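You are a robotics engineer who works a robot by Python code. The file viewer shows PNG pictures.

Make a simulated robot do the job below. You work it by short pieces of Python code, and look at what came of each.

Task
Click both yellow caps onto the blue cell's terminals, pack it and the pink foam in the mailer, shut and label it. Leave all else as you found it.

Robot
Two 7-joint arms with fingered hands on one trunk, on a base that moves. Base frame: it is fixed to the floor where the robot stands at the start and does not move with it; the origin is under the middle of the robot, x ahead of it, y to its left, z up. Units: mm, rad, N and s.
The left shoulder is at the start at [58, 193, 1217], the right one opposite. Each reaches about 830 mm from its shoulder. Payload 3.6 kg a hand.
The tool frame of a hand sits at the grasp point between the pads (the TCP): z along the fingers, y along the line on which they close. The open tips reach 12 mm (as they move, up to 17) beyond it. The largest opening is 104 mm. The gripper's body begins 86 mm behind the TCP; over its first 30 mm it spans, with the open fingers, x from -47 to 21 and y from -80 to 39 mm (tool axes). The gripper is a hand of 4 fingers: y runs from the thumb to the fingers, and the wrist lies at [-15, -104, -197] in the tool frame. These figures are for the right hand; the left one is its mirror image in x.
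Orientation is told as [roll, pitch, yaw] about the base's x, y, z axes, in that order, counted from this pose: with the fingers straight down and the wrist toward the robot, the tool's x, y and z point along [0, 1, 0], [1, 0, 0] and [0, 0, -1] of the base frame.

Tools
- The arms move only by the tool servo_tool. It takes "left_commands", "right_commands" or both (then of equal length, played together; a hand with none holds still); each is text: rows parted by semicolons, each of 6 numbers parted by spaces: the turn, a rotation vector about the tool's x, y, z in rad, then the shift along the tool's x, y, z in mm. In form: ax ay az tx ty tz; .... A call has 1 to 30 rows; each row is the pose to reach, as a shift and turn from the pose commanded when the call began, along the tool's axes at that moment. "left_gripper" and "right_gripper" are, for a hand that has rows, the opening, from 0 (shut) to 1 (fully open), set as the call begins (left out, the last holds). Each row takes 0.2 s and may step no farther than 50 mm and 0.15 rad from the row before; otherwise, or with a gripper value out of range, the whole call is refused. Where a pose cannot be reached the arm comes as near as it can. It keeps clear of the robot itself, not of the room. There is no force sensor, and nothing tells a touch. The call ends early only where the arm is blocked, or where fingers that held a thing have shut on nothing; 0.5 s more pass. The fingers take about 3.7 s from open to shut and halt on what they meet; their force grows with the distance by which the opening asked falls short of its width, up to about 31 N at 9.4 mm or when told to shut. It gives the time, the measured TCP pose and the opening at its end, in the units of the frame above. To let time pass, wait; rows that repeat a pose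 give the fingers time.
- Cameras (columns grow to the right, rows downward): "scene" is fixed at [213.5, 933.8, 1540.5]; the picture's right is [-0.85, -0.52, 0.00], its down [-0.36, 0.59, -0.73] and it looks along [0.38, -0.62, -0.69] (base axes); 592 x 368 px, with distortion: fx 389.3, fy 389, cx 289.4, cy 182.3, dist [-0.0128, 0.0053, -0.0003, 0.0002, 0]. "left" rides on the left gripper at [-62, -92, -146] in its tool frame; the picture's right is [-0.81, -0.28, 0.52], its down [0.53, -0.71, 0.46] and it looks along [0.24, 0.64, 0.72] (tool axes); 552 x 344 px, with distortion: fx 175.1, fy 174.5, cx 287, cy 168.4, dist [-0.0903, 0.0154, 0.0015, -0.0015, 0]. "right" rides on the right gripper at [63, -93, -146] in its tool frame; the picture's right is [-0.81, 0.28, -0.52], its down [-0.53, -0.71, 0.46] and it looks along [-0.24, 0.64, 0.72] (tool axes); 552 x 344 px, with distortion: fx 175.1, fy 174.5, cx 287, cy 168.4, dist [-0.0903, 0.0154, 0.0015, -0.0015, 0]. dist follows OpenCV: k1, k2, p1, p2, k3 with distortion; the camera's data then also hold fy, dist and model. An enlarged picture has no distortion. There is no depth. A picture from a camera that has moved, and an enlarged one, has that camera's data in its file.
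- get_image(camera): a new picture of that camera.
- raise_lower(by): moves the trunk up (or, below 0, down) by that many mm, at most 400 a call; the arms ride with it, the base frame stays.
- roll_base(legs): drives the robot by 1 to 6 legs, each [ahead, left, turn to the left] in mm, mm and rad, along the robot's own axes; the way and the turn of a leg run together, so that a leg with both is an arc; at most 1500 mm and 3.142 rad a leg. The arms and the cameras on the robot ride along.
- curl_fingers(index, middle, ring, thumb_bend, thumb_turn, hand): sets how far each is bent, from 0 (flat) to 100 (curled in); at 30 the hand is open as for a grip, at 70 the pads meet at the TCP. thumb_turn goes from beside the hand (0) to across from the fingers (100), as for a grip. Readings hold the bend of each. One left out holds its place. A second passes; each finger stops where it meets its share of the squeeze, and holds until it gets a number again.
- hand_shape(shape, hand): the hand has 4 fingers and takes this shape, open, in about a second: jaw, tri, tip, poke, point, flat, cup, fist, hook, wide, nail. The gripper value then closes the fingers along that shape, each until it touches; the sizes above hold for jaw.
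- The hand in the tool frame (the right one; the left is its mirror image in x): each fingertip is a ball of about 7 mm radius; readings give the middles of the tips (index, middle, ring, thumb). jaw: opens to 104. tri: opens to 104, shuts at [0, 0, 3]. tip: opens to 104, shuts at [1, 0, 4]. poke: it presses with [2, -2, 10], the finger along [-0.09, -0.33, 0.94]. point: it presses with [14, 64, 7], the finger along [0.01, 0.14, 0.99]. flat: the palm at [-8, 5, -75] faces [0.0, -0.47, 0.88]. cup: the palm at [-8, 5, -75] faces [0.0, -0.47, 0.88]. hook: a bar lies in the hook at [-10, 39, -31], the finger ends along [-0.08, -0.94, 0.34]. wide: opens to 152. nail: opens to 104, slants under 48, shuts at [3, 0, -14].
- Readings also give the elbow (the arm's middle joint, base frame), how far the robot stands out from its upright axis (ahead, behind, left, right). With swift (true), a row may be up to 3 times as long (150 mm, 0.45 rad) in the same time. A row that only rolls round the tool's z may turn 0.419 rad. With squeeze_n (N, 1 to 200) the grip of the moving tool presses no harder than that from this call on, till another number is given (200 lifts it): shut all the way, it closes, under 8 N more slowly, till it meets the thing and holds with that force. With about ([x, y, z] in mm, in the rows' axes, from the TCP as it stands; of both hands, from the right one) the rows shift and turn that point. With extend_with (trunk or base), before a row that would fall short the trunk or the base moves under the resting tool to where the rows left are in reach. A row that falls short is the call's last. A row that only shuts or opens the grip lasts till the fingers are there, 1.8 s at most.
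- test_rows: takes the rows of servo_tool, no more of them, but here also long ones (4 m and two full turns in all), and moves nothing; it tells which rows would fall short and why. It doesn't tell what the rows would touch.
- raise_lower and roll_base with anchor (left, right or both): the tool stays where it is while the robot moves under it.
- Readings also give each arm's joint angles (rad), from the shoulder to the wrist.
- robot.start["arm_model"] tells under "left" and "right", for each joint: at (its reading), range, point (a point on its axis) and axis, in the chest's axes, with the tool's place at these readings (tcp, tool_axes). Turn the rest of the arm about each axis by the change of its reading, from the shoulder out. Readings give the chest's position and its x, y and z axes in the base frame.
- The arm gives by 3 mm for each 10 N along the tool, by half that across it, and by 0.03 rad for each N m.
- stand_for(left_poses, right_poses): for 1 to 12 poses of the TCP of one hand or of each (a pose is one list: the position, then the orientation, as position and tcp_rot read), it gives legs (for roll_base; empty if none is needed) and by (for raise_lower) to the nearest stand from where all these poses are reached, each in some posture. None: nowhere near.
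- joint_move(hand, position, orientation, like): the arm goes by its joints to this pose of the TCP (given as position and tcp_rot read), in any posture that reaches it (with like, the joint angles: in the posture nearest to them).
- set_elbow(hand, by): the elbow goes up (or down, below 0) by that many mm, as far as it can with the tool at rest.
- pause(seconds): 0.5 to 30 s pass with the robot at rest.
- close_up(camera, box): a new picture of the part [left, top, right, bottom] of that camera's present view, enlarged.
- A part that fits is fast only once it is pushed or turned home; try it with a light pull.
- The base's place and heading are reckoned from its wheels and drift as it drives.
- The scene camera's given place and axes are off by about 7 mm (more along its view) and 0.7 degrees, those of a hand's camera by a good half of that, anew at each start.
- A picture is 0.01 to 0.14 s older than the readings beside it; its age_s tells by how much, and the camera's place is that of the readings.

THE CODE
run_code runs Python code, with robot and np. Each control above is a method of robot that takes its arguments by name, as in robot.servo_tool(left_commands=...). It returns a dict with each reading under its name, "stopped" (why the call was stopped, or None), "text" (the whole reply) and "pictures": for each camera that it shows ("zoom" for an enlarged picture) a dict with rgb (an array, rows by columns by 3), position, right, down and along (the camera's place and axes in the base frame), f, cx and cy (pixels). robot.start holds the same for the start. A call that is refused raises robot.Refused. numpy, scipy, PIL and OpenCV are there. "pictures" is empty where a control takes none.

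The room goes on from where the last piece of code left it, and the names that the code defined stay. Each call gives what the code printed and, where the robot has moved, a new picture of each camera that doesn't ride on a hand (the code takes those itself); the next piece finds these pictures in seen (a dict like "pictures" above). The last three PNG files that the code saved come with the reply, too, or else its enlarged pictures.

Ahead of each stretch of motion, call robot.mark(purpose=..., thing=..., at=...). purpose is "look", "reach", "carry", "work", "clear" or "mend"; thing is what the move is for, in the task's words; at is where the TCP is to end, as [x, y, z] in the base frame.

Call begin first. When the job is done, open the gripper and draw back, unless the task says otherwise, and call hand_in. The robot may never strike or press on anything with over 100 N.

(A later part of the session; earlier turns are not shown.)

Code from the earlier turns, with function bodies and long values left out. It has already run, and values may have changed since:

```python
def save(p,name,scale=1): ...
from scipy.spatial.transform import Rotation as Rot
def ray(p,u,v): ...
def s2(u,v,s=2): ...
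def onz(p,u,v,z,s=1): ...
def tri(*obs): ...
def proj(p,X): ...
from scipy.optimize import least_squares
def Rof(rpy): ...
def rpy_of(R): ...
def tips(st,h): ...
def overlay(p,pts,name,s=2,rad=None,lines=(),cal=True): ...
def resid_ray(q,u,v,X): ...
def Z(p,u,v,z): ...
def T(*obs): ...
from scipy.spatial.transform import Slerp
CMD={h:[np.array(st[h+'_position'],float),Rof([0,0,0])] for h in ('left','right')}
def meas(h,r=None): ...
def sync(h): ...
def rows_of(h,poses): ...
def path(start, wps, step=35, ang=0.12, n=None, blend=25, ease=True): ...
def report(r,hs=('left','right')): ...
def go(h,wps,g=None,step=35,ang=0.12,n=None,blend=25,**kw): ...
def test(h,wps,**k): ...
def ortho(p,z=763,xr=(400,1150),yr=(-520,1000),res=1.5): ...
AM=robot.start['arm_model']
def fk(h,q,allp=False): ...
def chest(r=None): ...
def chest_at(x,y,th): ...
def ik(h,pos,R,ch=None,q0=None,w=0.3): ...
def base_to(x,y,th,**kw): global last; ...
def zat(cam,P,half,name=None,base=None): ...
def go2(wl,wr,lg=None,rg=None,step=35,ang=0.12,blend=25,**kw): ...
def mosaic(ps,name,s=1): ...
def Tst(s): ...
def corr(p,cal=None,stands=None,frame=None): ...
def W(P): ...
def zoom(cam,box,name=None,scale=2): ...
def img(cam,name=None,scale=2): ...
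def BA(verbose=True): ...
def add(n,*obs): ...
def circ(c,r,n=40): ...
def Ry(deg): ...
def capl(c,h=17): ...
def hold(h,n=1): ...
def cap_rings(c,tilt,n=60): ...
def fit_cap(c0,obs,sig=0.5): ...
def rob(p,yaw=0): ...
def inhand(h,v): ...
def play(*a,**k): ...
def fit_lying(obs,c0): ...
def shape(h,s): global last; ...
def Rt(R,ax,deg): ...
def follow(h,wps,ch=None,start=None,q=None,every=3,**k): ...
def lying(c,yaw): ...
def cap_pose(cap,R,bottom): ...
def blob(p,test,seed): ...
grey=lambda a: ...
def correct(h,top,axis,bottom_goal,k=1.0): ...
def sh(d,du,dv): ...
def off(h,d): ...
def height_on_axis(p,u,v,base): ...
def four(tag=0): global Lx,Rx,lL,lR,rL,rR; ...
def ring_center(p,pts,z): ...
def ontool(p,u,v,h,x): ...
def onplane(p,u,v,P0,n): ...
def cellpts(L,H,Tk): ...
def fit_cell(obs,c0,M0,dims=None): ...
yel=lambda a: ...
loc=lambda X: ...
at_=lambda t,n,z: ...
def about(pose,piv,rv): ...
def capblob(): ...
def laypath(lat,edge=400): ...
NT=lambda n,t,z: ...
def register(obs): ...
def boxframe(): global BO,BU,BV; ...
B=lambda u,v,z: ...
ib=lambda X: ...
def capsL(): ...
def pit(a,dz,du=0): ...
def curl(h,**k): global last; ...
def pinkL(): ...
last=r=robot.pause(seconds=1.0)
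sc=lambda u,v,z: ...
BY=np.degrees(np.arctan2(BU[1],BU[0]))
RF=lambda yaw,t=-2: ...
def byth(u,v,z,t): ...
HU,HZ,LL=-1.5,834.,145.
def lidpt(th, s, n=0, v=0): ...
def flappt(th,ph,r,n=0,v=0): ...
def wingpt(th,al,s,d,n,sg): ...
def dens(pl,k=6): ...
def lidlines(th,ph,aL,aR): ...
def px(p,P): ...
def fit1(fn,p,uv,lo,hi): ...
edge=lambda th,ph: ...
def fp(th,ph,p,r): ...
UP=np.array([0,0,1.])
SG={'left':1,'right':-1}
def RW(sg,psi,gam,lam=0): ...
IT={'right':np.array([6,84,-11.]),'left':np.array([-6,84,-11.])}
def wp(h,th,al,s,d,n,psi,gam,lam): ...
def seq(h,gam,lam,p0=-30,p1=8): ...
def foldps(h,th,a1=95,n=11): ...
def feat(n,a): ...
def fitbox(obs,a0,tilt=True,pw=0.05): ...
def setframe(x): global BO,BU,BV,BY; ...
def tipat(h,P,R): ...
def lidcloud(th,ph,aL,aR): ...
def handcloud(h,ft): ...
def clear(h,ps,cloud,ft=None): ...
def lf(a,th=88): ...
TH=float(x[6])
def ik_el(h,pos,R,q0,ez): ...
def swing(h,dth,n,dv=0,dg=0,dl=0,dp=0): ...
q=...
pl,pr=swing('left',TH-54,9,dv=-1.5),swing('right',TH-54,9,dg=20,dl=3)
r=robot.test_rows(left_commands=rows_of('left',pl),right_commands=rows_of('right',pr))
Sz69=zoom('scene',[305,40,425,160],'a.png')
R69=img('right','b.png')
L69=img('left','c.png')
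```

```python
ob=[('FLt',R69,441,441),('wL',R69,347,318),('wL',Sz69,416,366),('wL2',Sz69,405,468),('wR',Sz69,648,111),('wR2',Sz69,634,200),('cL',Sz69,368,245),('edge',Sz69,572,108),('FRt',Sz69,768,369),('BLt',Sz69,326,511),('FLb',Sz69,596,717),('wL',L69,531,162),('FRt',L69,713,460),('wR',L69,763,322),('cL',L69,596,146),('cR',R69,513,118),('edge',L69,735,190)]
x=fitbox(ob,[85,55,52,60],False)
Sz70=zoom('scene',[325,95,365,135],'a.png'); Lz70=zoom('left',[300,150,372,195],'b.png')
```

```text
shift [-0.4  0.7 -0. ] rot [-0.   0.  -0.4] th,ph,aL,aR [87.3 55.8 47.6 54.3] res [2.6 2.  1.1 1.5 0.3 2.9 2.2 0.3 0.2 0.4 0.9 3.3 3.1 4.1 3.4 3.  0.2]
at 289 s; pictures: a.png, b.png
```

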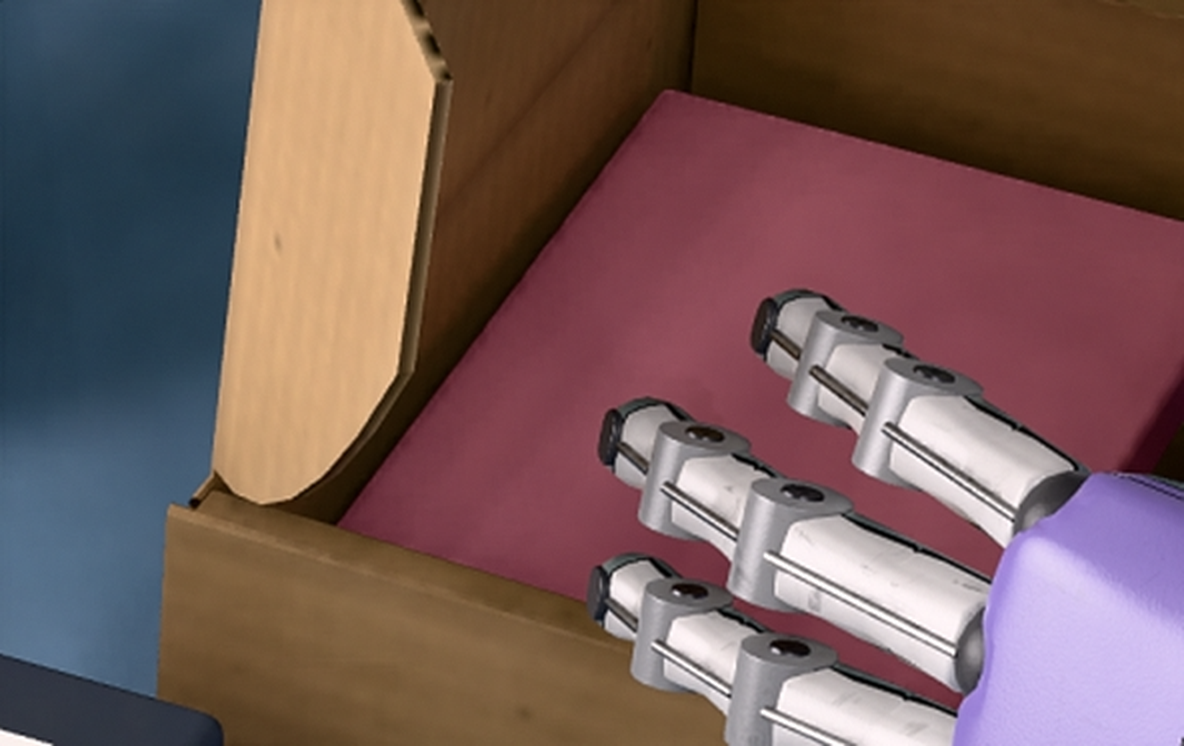

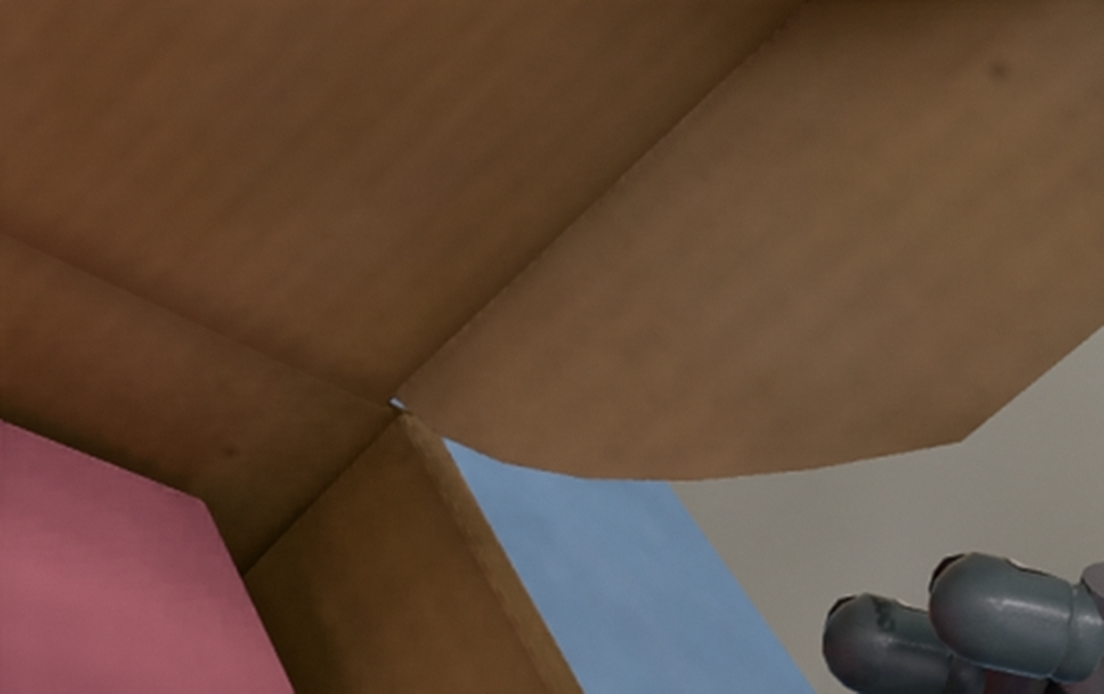

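```python
setframe(x*0.7)
def inlid(th,P):
    t=np.radians(th); d=ib(P)-[HU,0,HZ]; return np.array([-d[0]*np.cos(t)+d[2]*np.sin(t),d[0]*np.sin(t)+d[2]*np.cos(t),d[1]])   # s,n,v
ftR=np.array([[5.3,29,4.1],[-10.9,29,4.3],[-28,30,0],[0.3,-30,3.]])
def rp(th,al,s=106,d=45,n=9.5,psi=-25,lam=20,g0=0):
    R=Rot.from_rotvec(BV*np.radians(th-90+g0)).as_matrix()@RW(-1,psi,0,lam); return (wingpt(th,al,s,d,n,-1)-R@ftR[3],R)
P,R=rp(87,94); print([inlid(87,P+R@t) for t in ftR])
for lam in (10,20,30):
  for g0 in (0,15):
    w=[(B(-100,-175,925),rp(87,50,lam=lam)[1]),rp(87,45,n=22,lam=lam),rp(87,54,lam=lam),rp(87,75,lam=lam),rp(87,94,lam=lam)]+[rp(t,94,lam=lam,g0=g0*(87-t)/54) for t in (75,60,45,33)]
    ps=path(CMD['right'],w); ps=[ps[int(round(i))] for i in np.linspace(0,len(ps)-1,min(30,len(ps)))]
    r=robot.test_rows(right_commands=rows_of('right',ps)); q=None; ww=0
    for P,R in ps: q,e,pts=ik('right',P,R,q0=q); ww=max(ww,e)
    print(lam,g0,r['text'][:130].split('\n')[0],'| own',round(ww,1),q.round(2).tolist(),ib(pts[3]),ib(pts[5]))
```

```text
frame [666.1 -59.2   0. ] 3.46
[array([101.8,   7.5, -82.8]), array([ 86.5,   7.4, -88.1]), array([ 71.7,  10.1, -97.2]), array([ 106. ,  -45.6, -108.8])]
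10 0 right hand would fall short: row 17, 18, 19 (row 17: joint 1, 2 at its end (1 is at the shoulder); short by 4.0 mm and 0.035 rad;  | own 17.1 [-1.15, 2.57, 0.17, 1.75, 1.38, 1.39, 0.43] [-129.5 -376.8 1189.6] [-124.4 -322.7  905.2]
10 15 right hand would fall short: row 16, 17 (row 16: joint 1, 2 at its end (1 is at the shoulder); short by 14.0 mm and 0.087 rad; ano | own 16.3 [-1.15, 2.57, 0.18, 1.73, 1.4, 1.31, 0.7] [-129.3 -376.5 1189.6] [-117.8 -322.3  905.5]
20 0 right hand would fall short: row 19 (row 19: joint 1, 2 at its end (1 is at the shoulder); short by 5.0 mm and 0.052 rad; another  | own 5.6 [-1.15, 2.57, 0.15, 1.85, 1.55, 1.37, 0.27] [-129.7 -377.2 1189.5] [-153.9 -314.6  907.9]
20 15 every row is in reach | own 0.0 [-1.15, 2.54, 0.19, 1.82, 1.54, 1.25, 0.55] [-132.2 -382.2 1189.6] [-141.6 -314.2  908.4]
30 0 every row is in reach | own 0.0 [-1.15, 2.51, 0.19, 1.98, 1.71, 1.31, 0.07] [-137.2 -391.4 1189.6] [-184.1 -300.9  918.7]
30 15 every row is in reach | own 0.0 [-1.15, 2.33, 0.37, 1.98, 1.63, 0.94, 0.31] [-165.9 -434.2 1191.2] [-164.9 -300.9  934.3]
at 289 s; pictures: scene
```

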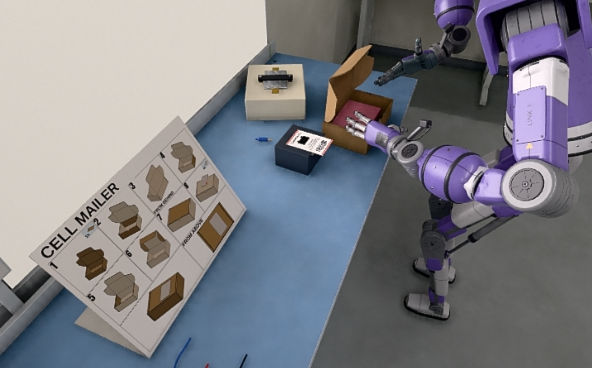

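```python
RP=lambda th,al,**k:rp(th,al,**{**dict(s=111,lam=30),**k})
def LP(th,al,n=8.5,d=None,s=106): return wp('left',th,al,s,(48-4*al/95) if d is None else d,n,-32+40*min(al,97)/95,0,20)
Rr=RP(87,54)[1]; Rm=Slerp([0,1],Rot.from_matrix([CMD['right'][1],Rr]))
wr=[(B(-135,-175,925),Rm(0.55).as_matrix()),(B(-25,-190,948),Rr),RP(87,54,n=20)]
wl=[tipat('left',B(-92,158,920),RW(1,-2,0,20)),tipat('left',B(-38,170,940),RW(1,-12,0,20)),LP(87,48,n=17)]
pr=path(CMD['right'],wr,n=15,blend=12); pl=path(CMD['left'],wl,n=15,blend=10); cl=lidcloud(87.3,56,48,54)
print(clear('right',pr,cl)); print(clear('right',pr,cl,ftR)); print(clear('left',pl,cl))
r=robot.test_rows(left_commands=rows_of('left',pl),right_commands=rows_of('right',pr)); print(r['text'][:80])
assert r['text'].startswith('every row') and clear('right',pr,cl,ftR).min()>5 and clear('left',pl,cl).min()>2
robot.mark(purpose='mend',thing="mailer's lid wings",at=pr[-1][0].tolist())
play(left=pl,right=pr,rg=0.285)
print(last['right_shape'],last['right_fingertips'],last['left_fingertips'])
print([ib(t) for t in tips(last,'left')],[ib(t) for t in tips(last,'right')])
Sz71=zoom('scene',[305,30,435,160],'a.png'); R71=img('right','b.png'); L71=img('left','c.png')
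```

```text
[24.5 12.1  8.1 12.  14.2 17.2 25.2 35.2 45.6 55.7 64.9 65.1 60.3 57.1
 56.2]
[73.7 63.8 56.3 51.5 48.8 40.  27.6 21.8 26.  37.  48.  41.8 27.2 16.6
 12. ]
[35.7 28.6 22.7 18.9 18.1 19.9 21.4 19.6 16.9 13.3 14.6 18.5 18.2 12.1
  9.4]
every row is in reach
left fingertips at the last pose, as now bent (base frame)
t 292.3 stopped: None
left [549.   90.6 934.1] [-1.228, 0.072, -0.13] err [0.7 0.1 0.1] rot err [0.001, 0.002, 0.003] gap 129.9 fingers
right [ 671.2 -194.8  938.5] [1.067, 0.166, 0.441] err [ 0.1  1.  -1.3] rot err [-0.002, 0.001, 0.001] gap 44.5 wide
wide [[5.9, 28.7, 4.0], [-11.3, 28.3, 3.4], [-28.1, 29.1, -0.5], [0.0, -29.9, 3.2]] [[-11.1, 80.9, -8.7], [10.6, 98.9, -12.5], [31.5, 94.6, -22.1], [4.6, -62.8, -0.1]]
[array([-26.8, 145.5, 941.6]), array([ -8.5, 153.1, 921.2]), array([-10.8, 169.9, 905.1]), array([-169.3,  170.1,  934.3])] [array([  21.4, -119. ,  936.9]), array([  22. , -128.3,  922.4]), array([  25.1, -139.5,  909.7]), array([ -31.7, -144.1,  941.9])]
at 292 s; pictures: scene, a.png, b.png, c.png
```

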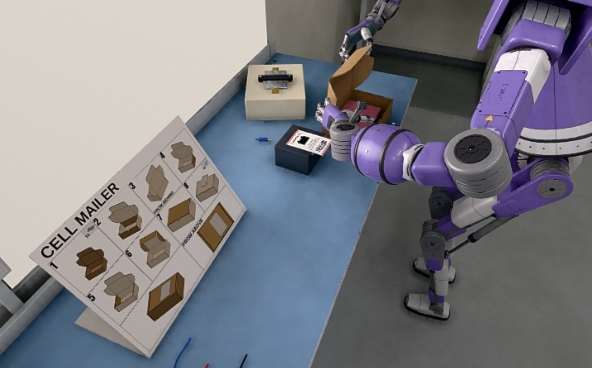

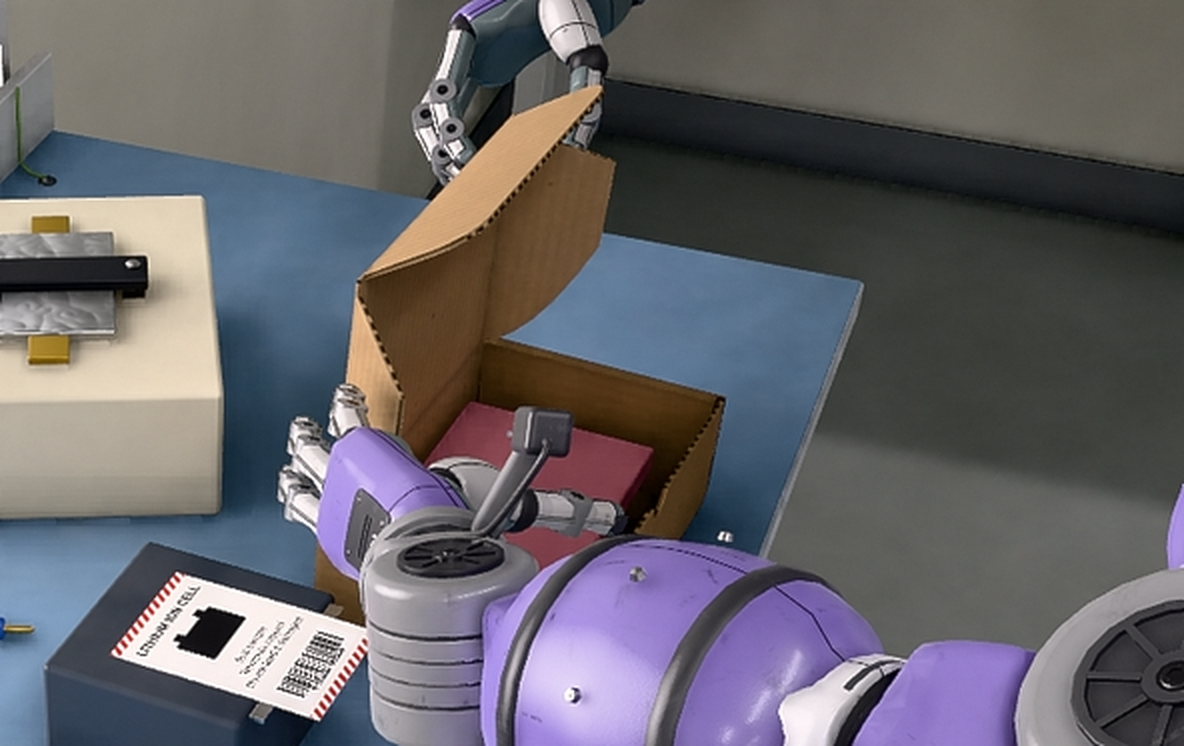

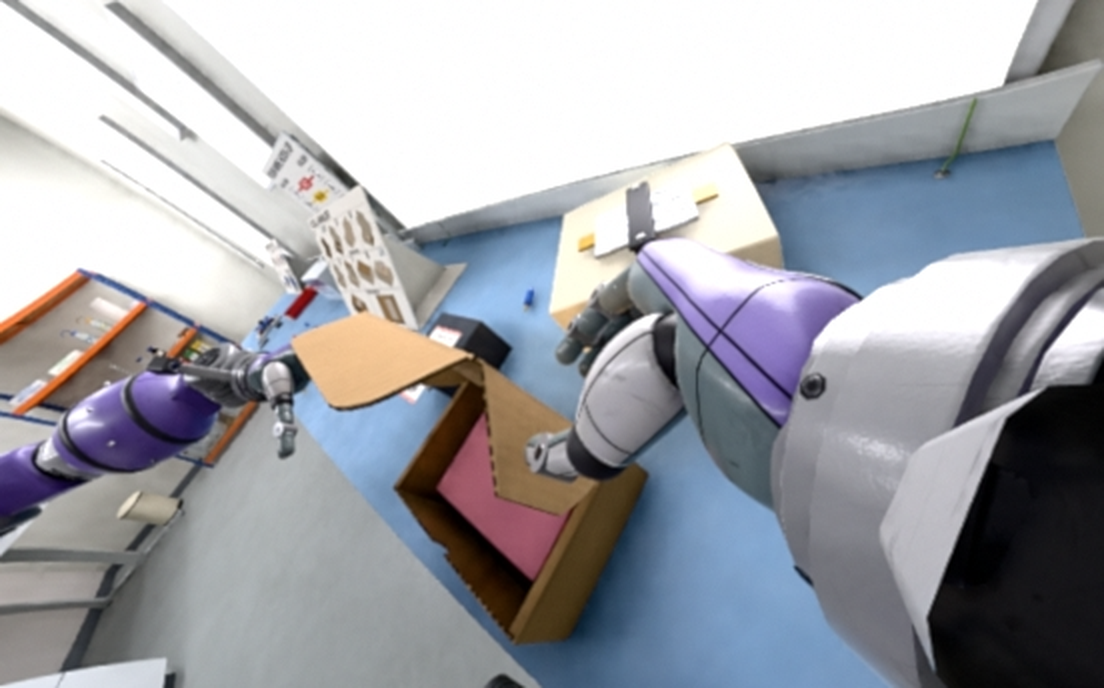

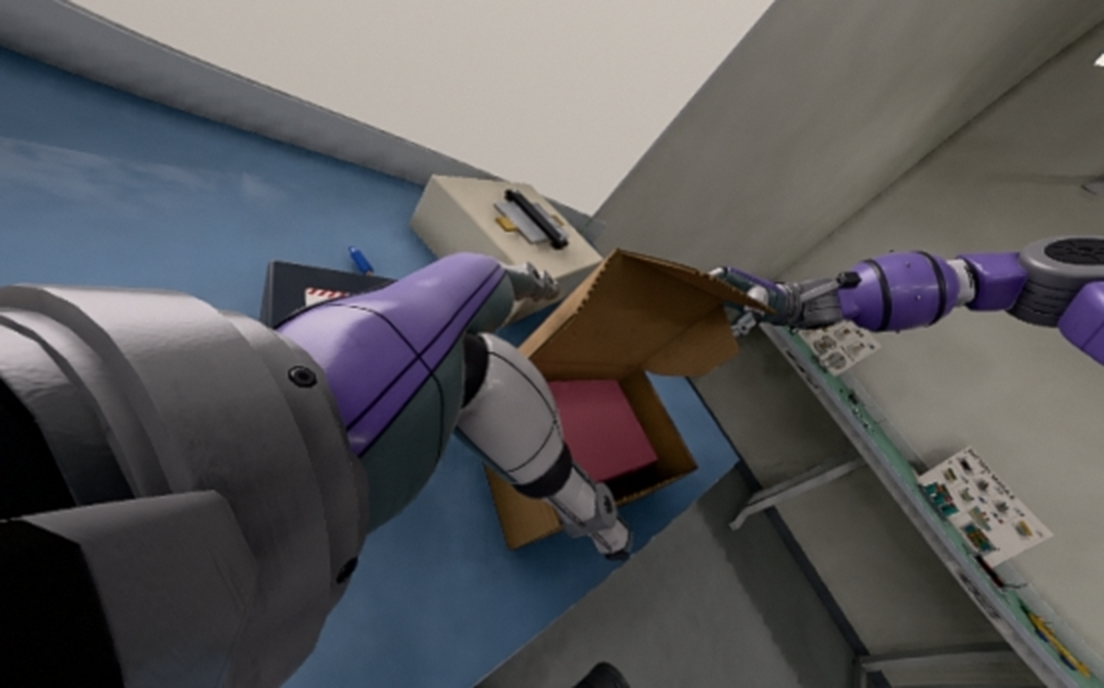

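```python
IT['left']=np.array(last['left_fingertips'][0]); ftR=np.array(last['right_fingertips'])
pl=[LP(87,a) for a in (48,58,69,80,90,96,97,97,97,97)]
pr=[RP(87,54,n=17),RP(87,54,n=14),RP(87,54,n=11)]+[RP(87,a) for a in (56,63,71,79,87,93,96)]
robot.mark(purpose='work',thing="mailer's lid wings",at=pr[-1][0].tolist())
play(left=pl,right=pr)
print([ib(t) for t in tips(last,'left')],[ib(t) for t in tips(last,'right')])
Sz72=zoom('scene',[305,30,435,160],'a.png'); R72=img('right','b.png'); L72=img('left','c.png')
```

```text
t 294.8 stopped: None
left [530.9  21.6 919.9] [-1.226, -0.049, 0.211] err [ 0.2 -0.8  0. ] rot err [-0.001, 0.003, 0.006] gap 131.1 fingers
right [ 648.3 -160.9  938.8] [1.067, 0.164, 0.441] err [ 0.6 -1.6 -0.3] rot err [-0.002, -0.001, 0.001] gap 43.2 wide
[array([-51.8, 106.6, 937.8]), array([-34.4, 118.9, 919. ]), array([-40.3, 134.2, 902.4]), array([-192.1,   81.1,  912.5])] [array([  0.6, -83.8, 937.3]), array([  1.2, -93.1, 922.8]), array([   4.3, -104.2,  910. ]), array([ -53. , -109.1,  941.3])]
at 295 s; pictures: scene, a.png, b.png, c.png
```

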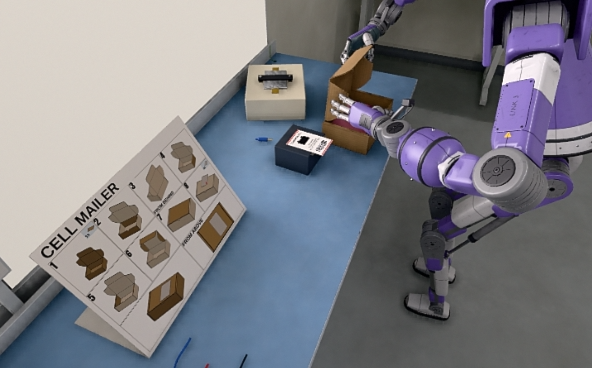

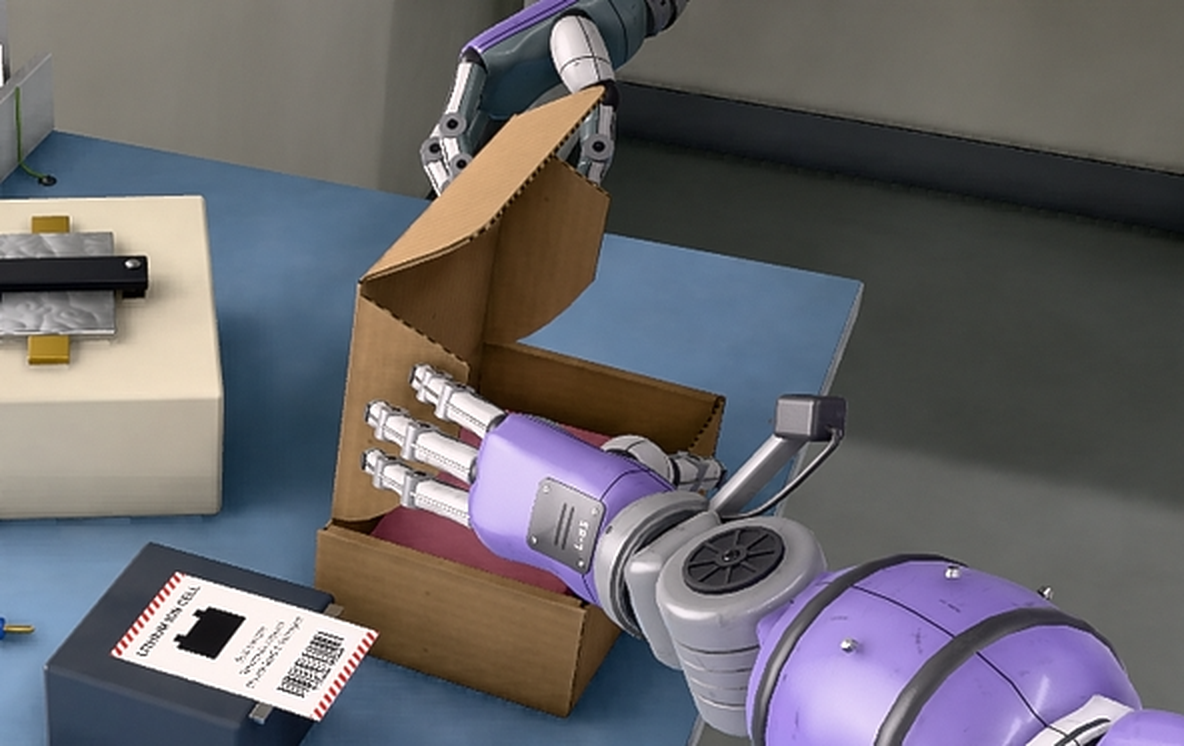

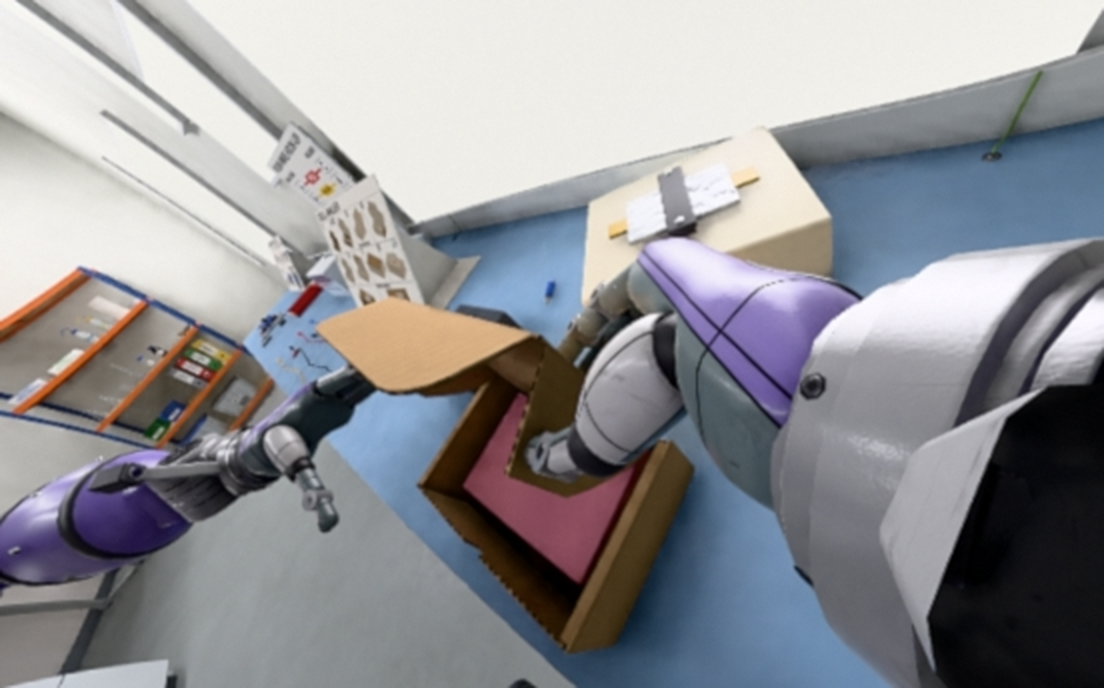

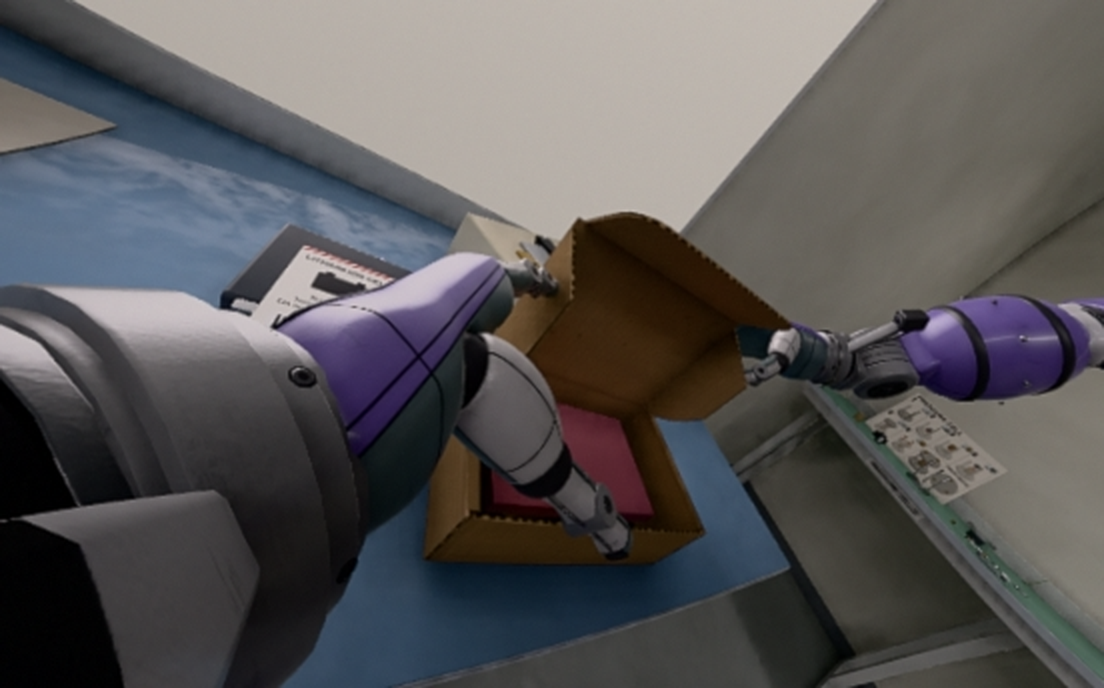

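```python
ob=[('wL',Sz72,468,365),('wR',Sz72,609,196),('wR2',Sz72,596,278),('cL',Sz72,359,283),('edge',Sz72,540,170),('FRt',Sz72,726,398),('BLt',Sz72,318,530),('FLb',Sz72,567,717),('wL',L72,573,292),('FRt',L72,705,534),('wR',R72,510,472),('cR',R72,542,336),('FLt',R72,418,485),('FRt',R72,566,651)]
x=fitbox(ob,[87,55,92,92],False)
aR=96+np.clip(96-x[9],0,7); aL=97+np.clip(96-x[8],0,7); print(aR,aL)
G0=lambda t:10*(87-t)/54
ths=[87,85,81,77,73,69,65,62]
pl=[LP(t,aL,d=44) for t in ths]; pr=[RP(t,aR,g0=G0(t)) for t in ths]
r=robot.test_rows(left_commands=rows_of('left',pl+[LP(t,aL,d=44) for t in (55,48,41,34)]),right_commands=rows_of('right',pr+[RP(t,aR,g0=G0(t)) for t in (55,48,41,34)])); print(r['text'][:120])
assert r['text'].startswith('every row')
robot.mark(purpose='work',thing="mailer's lid",at=RP(35,aR)[0].tolist())
play(left=pl,right=pr)
print([ib(t) for t in tips(last,'left')],[ib(t) for t in tips(last,'right')])
Sz73=zoom('scene',[305,30,435,160],'a.png'); R73=img('right','b.png'); L73=img('left','c.png')
```

```text
shift [-0.5  1.1 -0. ] rot [ 0.  -0.  -0.1] th,ph,aL,aR [87.5 58.  91.  91.8] res [1.3 1.4 2.  1.9 0.  0.4 0.5 1.5 1.9 2.8 1.4 0.9 1.1 0.9]
100.19955239700985 101.97879249925047
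every row is in reach
left fingertips at the last pose, as now bent (base frame): [[545.0, 36.0, 856.0], [561.0, 50.0, 8
t 296.9 stopped: None
left [491.8  15.4 889.2] [-1.228, -0.051, 0.211] err [ 0.  -0.7  0.3] rot err [-0.003, 0.001, 0.005] gap 131.6 fingers
right [ 606.8 -158.   918.7] [0.936, -0.172, 0.443] err [1.  0.5 1.5] rot err [0.001, -0.006, 0.002] gap 43.2 wide
[array([-89.9, 102.5, 909. ]), array([-73.8, 115. , 888.5]), array([-79.6, 130.4, 871.8]), array([-231.5,   77.2,  881.7])] [array([-42.4, -78.4, 925.4]), array([-36. , -87.6, 912.6]), array([-29.8, -98. , 900.8]), array([ -91.9, -102.9,  912.7])]
at 297 s; pictures: scene, a.png, b.png, c.png
```

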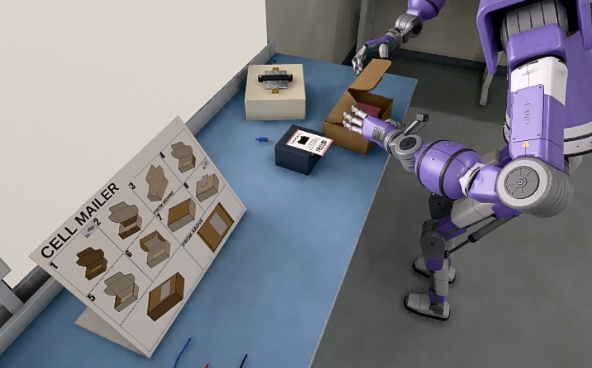

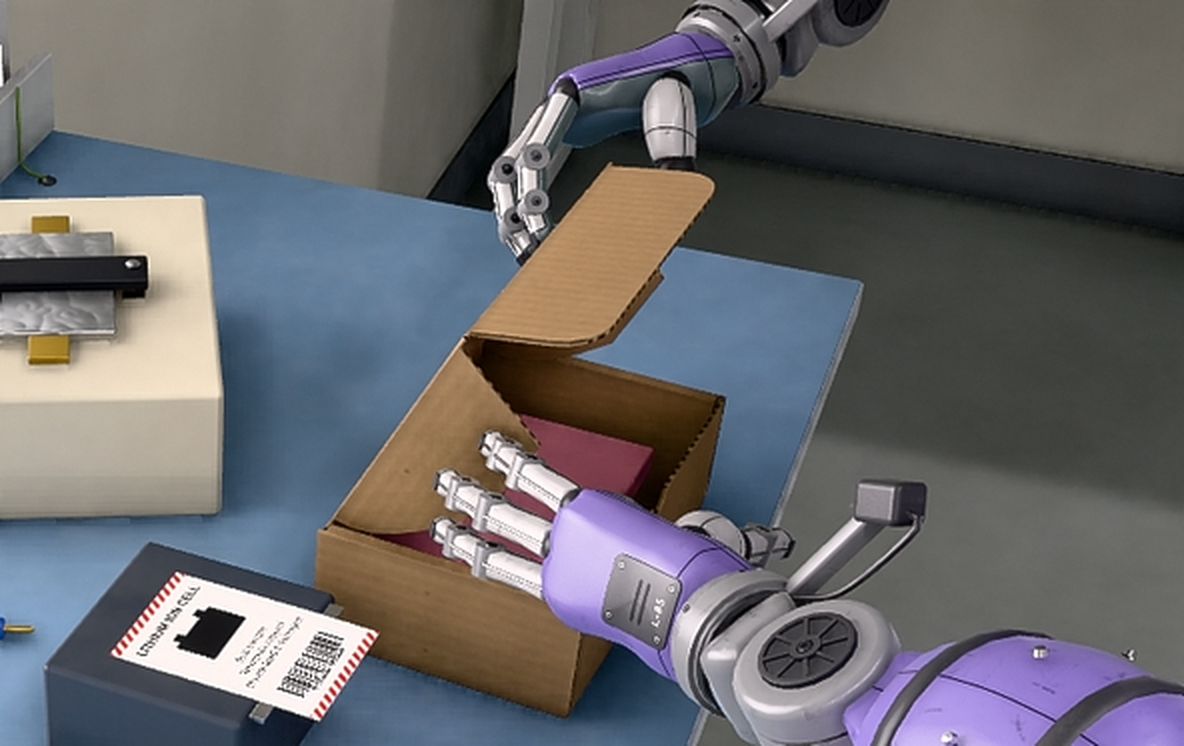

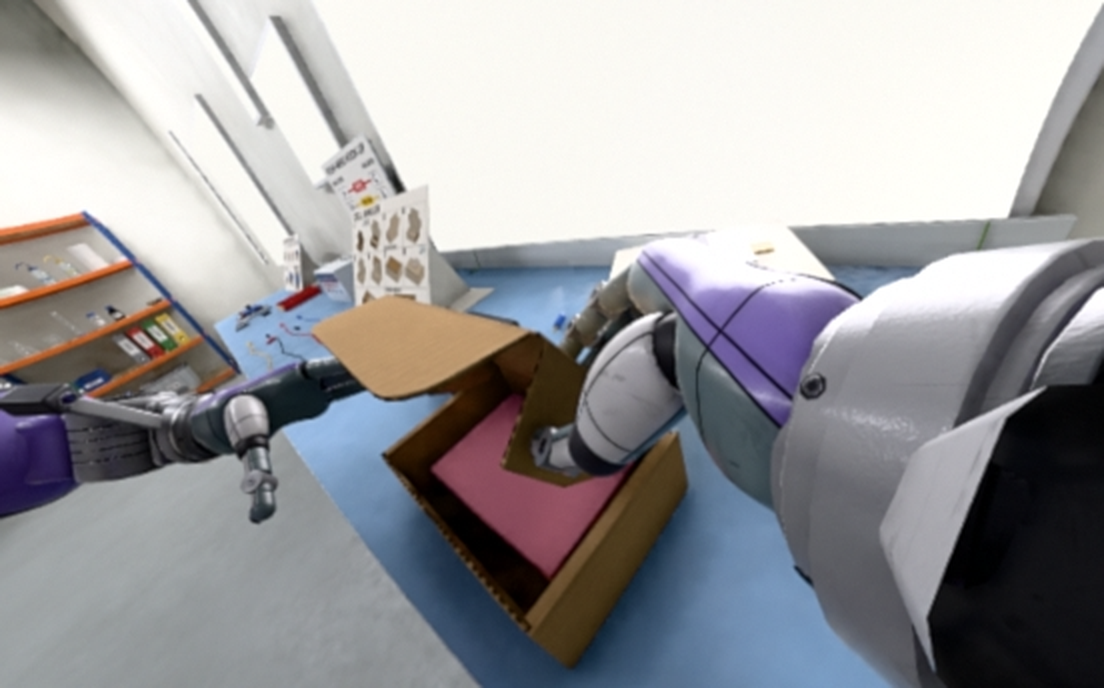

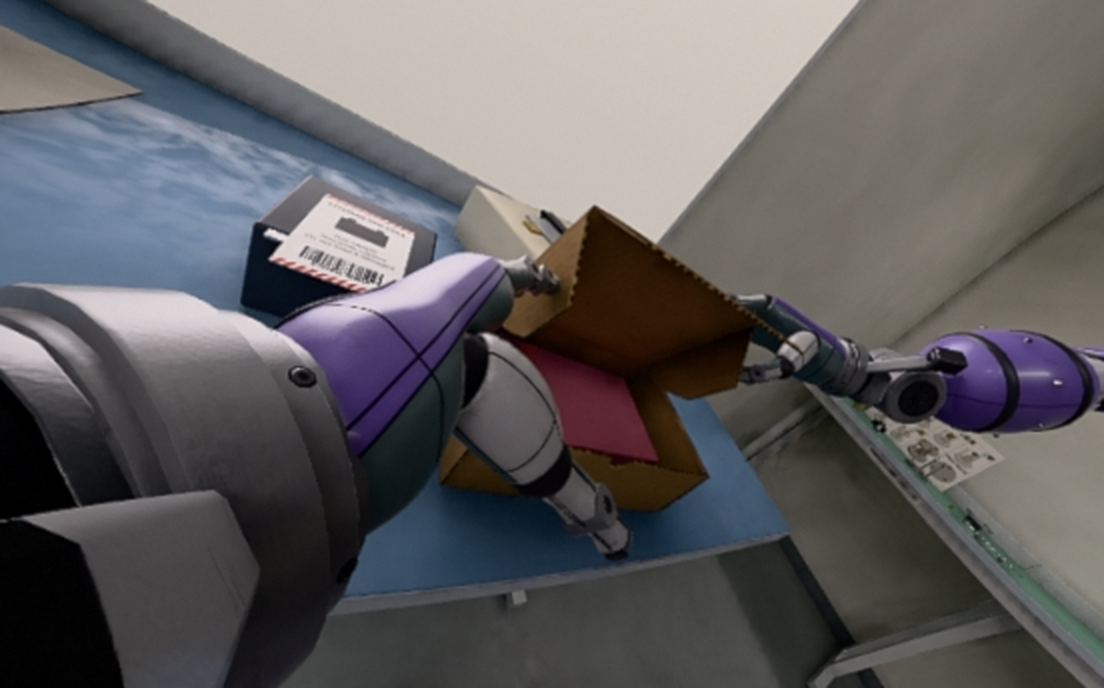

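```python
ths=np.array([60,56,52,48,44,40,37,35.]); ks=(62-ths)/27
pl=[wp('left',t,aL-6*k,106+6*k,44-2*k,8.5,8.8,-10*k,20+2*k) for t,k in zip(ths,ks)]; pr=[RP(t,aR-4*k,g0=G0(t)) for t,k in zip(ths,ks)]
r=robot.test_rows(left_commands=rows_of('left',pl),right_commands=rows_of('right',pr)); print(r['text'][:60]); print([ib(pl[-1][0]+pl[-1][1]@np.array(t)) for t in last['left_fingertips']])
assert r['text'].startswith('every row')
play(left=pl,right=pr)
print([ib(t) for t in tips(last,'left')],[ib(t) for t in tips(last,'right')])
Sz74=zoom('scene',[310,55,420,160],'a.png'); R74=img('right','b.png'); L74=img('left','c.png')
```

```text
every row is in reach
left fingertips at the last pose, as n
[array([-117. ,  107.5,  865.8]), array([-97. , 119.5, 848.7]), array([-99. , 135.8, 832. ]), array([-253.5,   93.3,  814.9])]
t 299.1 stopped: None
left [467.7  25.  832.4] [-1.21, -0.217, 0.144] err [ 0.3 -0.3 -0.2] rot err [-0.001, 0.001, 0.004] gap 131.7 fingers
right [ 578.4 -163.3  877.5] [0.775, -0.528, 0.496] err [1.4 0.1 0.5] rot err [0.003, -0.008, -0.0] gap 43.9 wide
[array([-117.3,  107.9,  866. ]), array([-96.8, 119.6, 848.3]), array([-98.9, 135.8, 831.6]), array([-253.3,   92.7,  814.7])] [array([-75.3, -82.1, 892.3]), array([-62.7, -89.7, 883.6]), array([ -52.9, -100.8,  877.2]), array([-115.9, -107. ,  860.7])]
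at 299 s; pictures: scene, a.png, b.png, c.png
```

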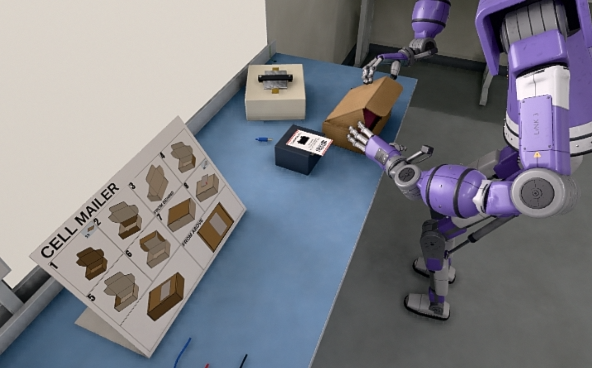

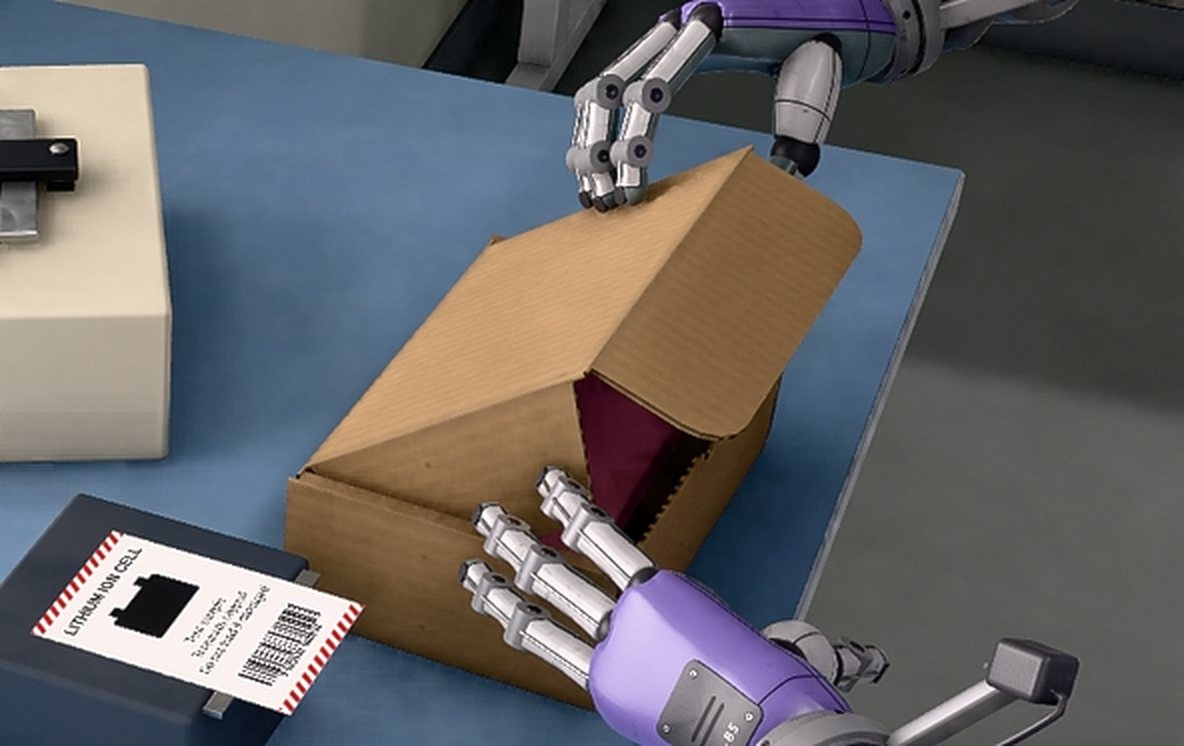

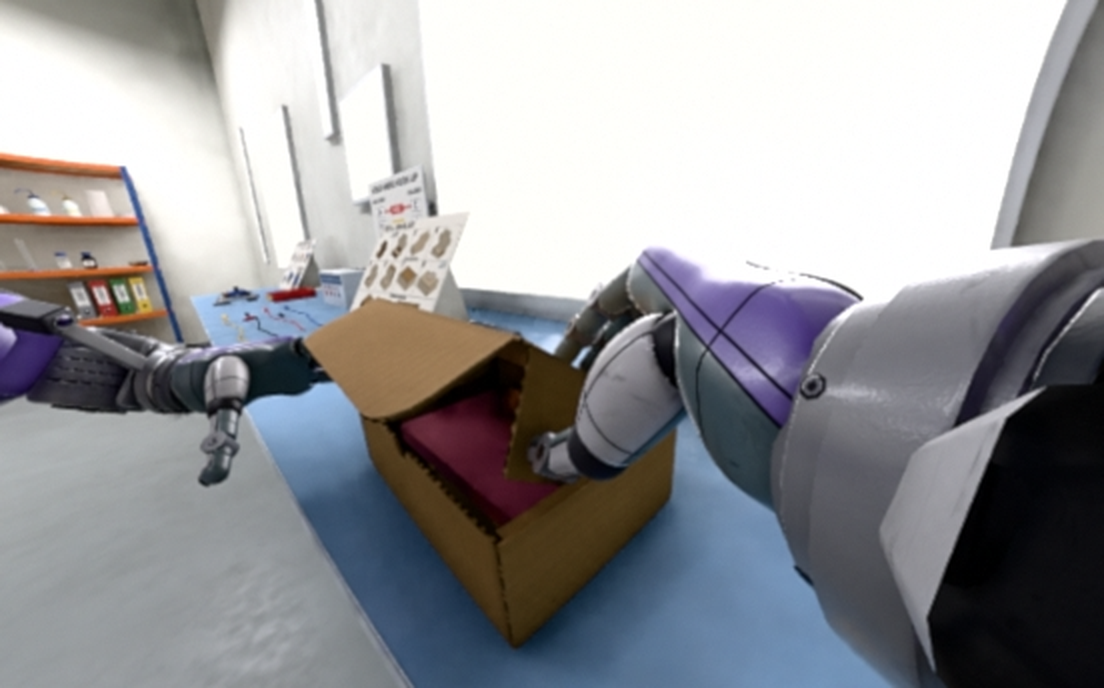

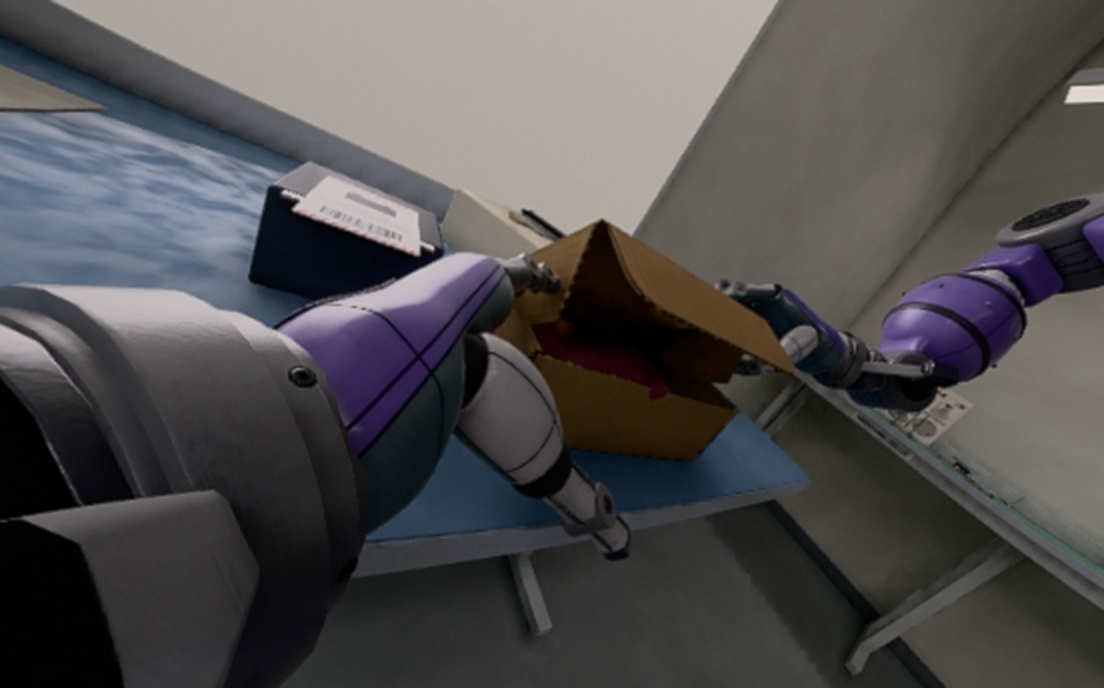

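```python
ob=[('cL',Sz74,583,374),('cR',Sz74,750,146),('edge',Sz74,808,332),('BLt',Sz74,287,479),('BRt',Sz74,493,236),('FRt',L74,737,411),('wR',R74,503,475),('cR',R74,523,336),('FRt',R74,497,544),('FRb',R74,514,648),('BRb',R74,671,497),('cL',L74,603,219),('edge',L74,700,329),('edge',R74,330,375)]
x=fitbox(ob,[34,55,92,92],False); TH=float(x[6]); PH=float(x[7])
ftL=np.array([[-5.3,32.5,4],[10.9,32,4.4],[27.8,32.5,-0.3],[0,-34,3.]]); VT=0
def TP(th,ph,r,n,p): R=RF(BY,-p); return (flappt(th,ph,r,n,VT)-R@ftL[3],R)
for p in (40,44,48): P,R=TP(TH,107,35,10,p); print(p,[inlid(TH,P+R@t) for t in ftL[:3]])
Rb=TP(TH,PH,42,24,30)[1]; Rm=Slerp([0,1],Rot.from_matrix([CMD['left'][1],Rb]))
wl=[(CMD['left'][0]+38*BV-8*BU+[0,0,14],CMD['left'][1]),(B(-195,85,925),Rm(0.5).as_matrix()),(B(-160,15,955),Rm(0.92).as_matrix()),TP(TH,PH,42,21,30)]
pl=path(CMD['left'],wl,blend=15); cl=lidcloud(TH,PH,90,90)
print(len(pl),clear('left',pl,cl)); print(clear('left',pl,cl,ftL))
fold=[TP(TH,f,r,10,p) for f,r,p in zip(np.linspace(PH,107,7),np.linspace(42,35,7),np.linspace(30,44,7))]
r=robot.test_rows(left_commands=rows_of('left',pl+fold+[TP(18,104,35,10,55)])); print(r['text'][:150])
```

```text
shift [0.4 0.6 0. ] rot [-0.  -0.   0.1] th,ph,aL,aR [35.4 56.2 92.  97.1] res [0.9 0.2 0.4 0.4 0.9 1.8 0.6 1.7 0.7 0.7 2.  1.3 0.  0.8]
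40 [array([126.6,  27.7,  -5.3]), array([126.3,  27.1,  10.9]), array([130.7,  28.8,  27.8])]
44 [array([131.1,  28.8,  -5.3]), array([130.8,  28.2,  10.9]), array([135.3,  29.6,  27.8])]
48 [array([135.6,  29.5,  -5.3]), array([135.3,  29. ,  10.9]), array([139.9,  30. ,  27.8])]
13 [13.  31.8 23.7 13.  13.1 24.8 36.6 45.6 49.2 43.3 38.7 25.8 12.6]
[25.7 38.2 24.5  8.8 -0.8  3.3 13.9 17.1 24.3 29.8 31.8 24.5 13.4]
left hand would fall short: row 7, 8, 9, 10, 11, 12, 13, 14, 15, 16, 17, 18, 19, 20 (row 7: joint 4 at its end (1 is at the shoulder); short by 12.0 m
at 299 s; pictures: scene
```

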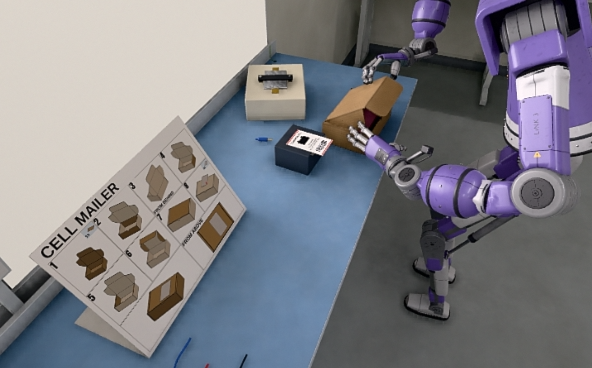

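```python
ftL=np.array([[-5.3,24,4.2],[10.9,24,4.4],[27.8,24.5,0.5],[0,-25,3.]])
def TP(th,ph,r,n,p,VT=0,yw=0,ln=0):
    R=Rot.from_rotvec(-BV*np.radians(p)).as_matrix()@Rt(Ry(BY+yw),'y',-ln); return (flappt(th,ph,r,n,VT)-R@ftL[3],R)
print(np.abs(TP(35,60,40,10,30)[1]-RF(BY,-30)).max())
q,e,pts=ik('left',*meas('left')); SH=pts[1]; print(ib(SH),np.linalg.norm(pts[5]-SH),q.round(2).tolist())
for VT in (0,-25):
  for p in (40,50,60):
    for ln in (0,20,35):
        ws=[TP(TH,PH,42,22,p,VT,0,ln),TP(TH,107,35,10,p,VT,0,ln),TP(18,104,35,10,p+10,VT,0,ln)]
        ds=[round(float(np.linalg.norm(P+R@np.array([15,-104,-197])-SH))) for P,R in ws]
        ps=path(CMD['left'],[(CMD['left'][0]+38*BV-8*BU+[0,0,30],CMD['left'][1])]+ws)
        print(VT,p,ln,ds,robot.test_rows(left_commands=rows_of('left',ps))['text'][:90].split('\n')[0],[inlid(TH,ws[1][0]+ws[1][1]@t) for t in ftL[:1]])
```

```text
2.220446049250313e-16
[-448.5  144.9 1215.9] 395.8792236455853 [-0.14, 0.75, -0.22, 1.9, -0.58, 0.51, 2.14]
0 40 0 [248, 286, 343] left hand would fall short: row 9, 10, 11, 12, 13 (row 9: joint 4 at its end (1 is at the  [array([130.8,  10.7,  -5.3])]
0 40 20 [236, 279, 337] left hand would fall short: row 10 (row 10: joint 4 at its end (1 is at the shoulder); sho [array([132.6,  11.2,  -5.4])]
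0 40 35 [256, 300, 356] every row is in reach [array([133.9,  11.5,  -5. ])]
0 50 0 [271, 309, 373] every row is in reach [array([139.2,  12.3,  -5.3])]
0 50 20 [260, 302, 367] every row is in reach [array([141. ,  12.5,  -5.4])]
0 50 35 [277, 321, 383] every row is in reach [array([142.4,  12.6,  -5. ])]
0 60 0 [299, 337, 407] every row is in reach [array([147.7,  12.5,  -5.3])]
0 60 20 [289, 330, 400] every row is in reach [array([149.6,  12.3,  -5.4])]
0 60 35 [303, 346, 412] every row is in reach [array([151. ,  12.2,  -5. ])]
-25 40 0 [262, 299, 353] left hand would fall short: row 9, 10, 11, 12, 13 (row 9: joint 4 at its end (1 is at the  [array([130.8,  10.7, -30.3])]
-25 40 20 [244, 286, 343] every row is in reach [array([132.6,  11.2, -30.4])]
-25 40 35 [259, 302, 358] every row is in reach [array([133.9,  11.5, -30. ])]
-25 50 0 [283, 320, 383] every row is in reach [array([139.2,  12.3, -30.3])]
-25 50 20 [267, 308, 372] every row is in reach [array([141. ,  12.5, -30.4])]
-25 50 35 [280, 323, 385] every row is in reach [array([142.4,  12.6, -30. ])]
-25 60 0 [311, 348, 416] every row is in reach [array([147.7,  12.5, -30.3])]
-25 60 20 [295, 336, 405] every row is in reach [array([149.6,  12.3, -30.4])]
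-25 60 35 [306, 349, 414] every row is in reach [array([151. ,  12.2, -30. ])]
at 299 s; pictures: scene
```

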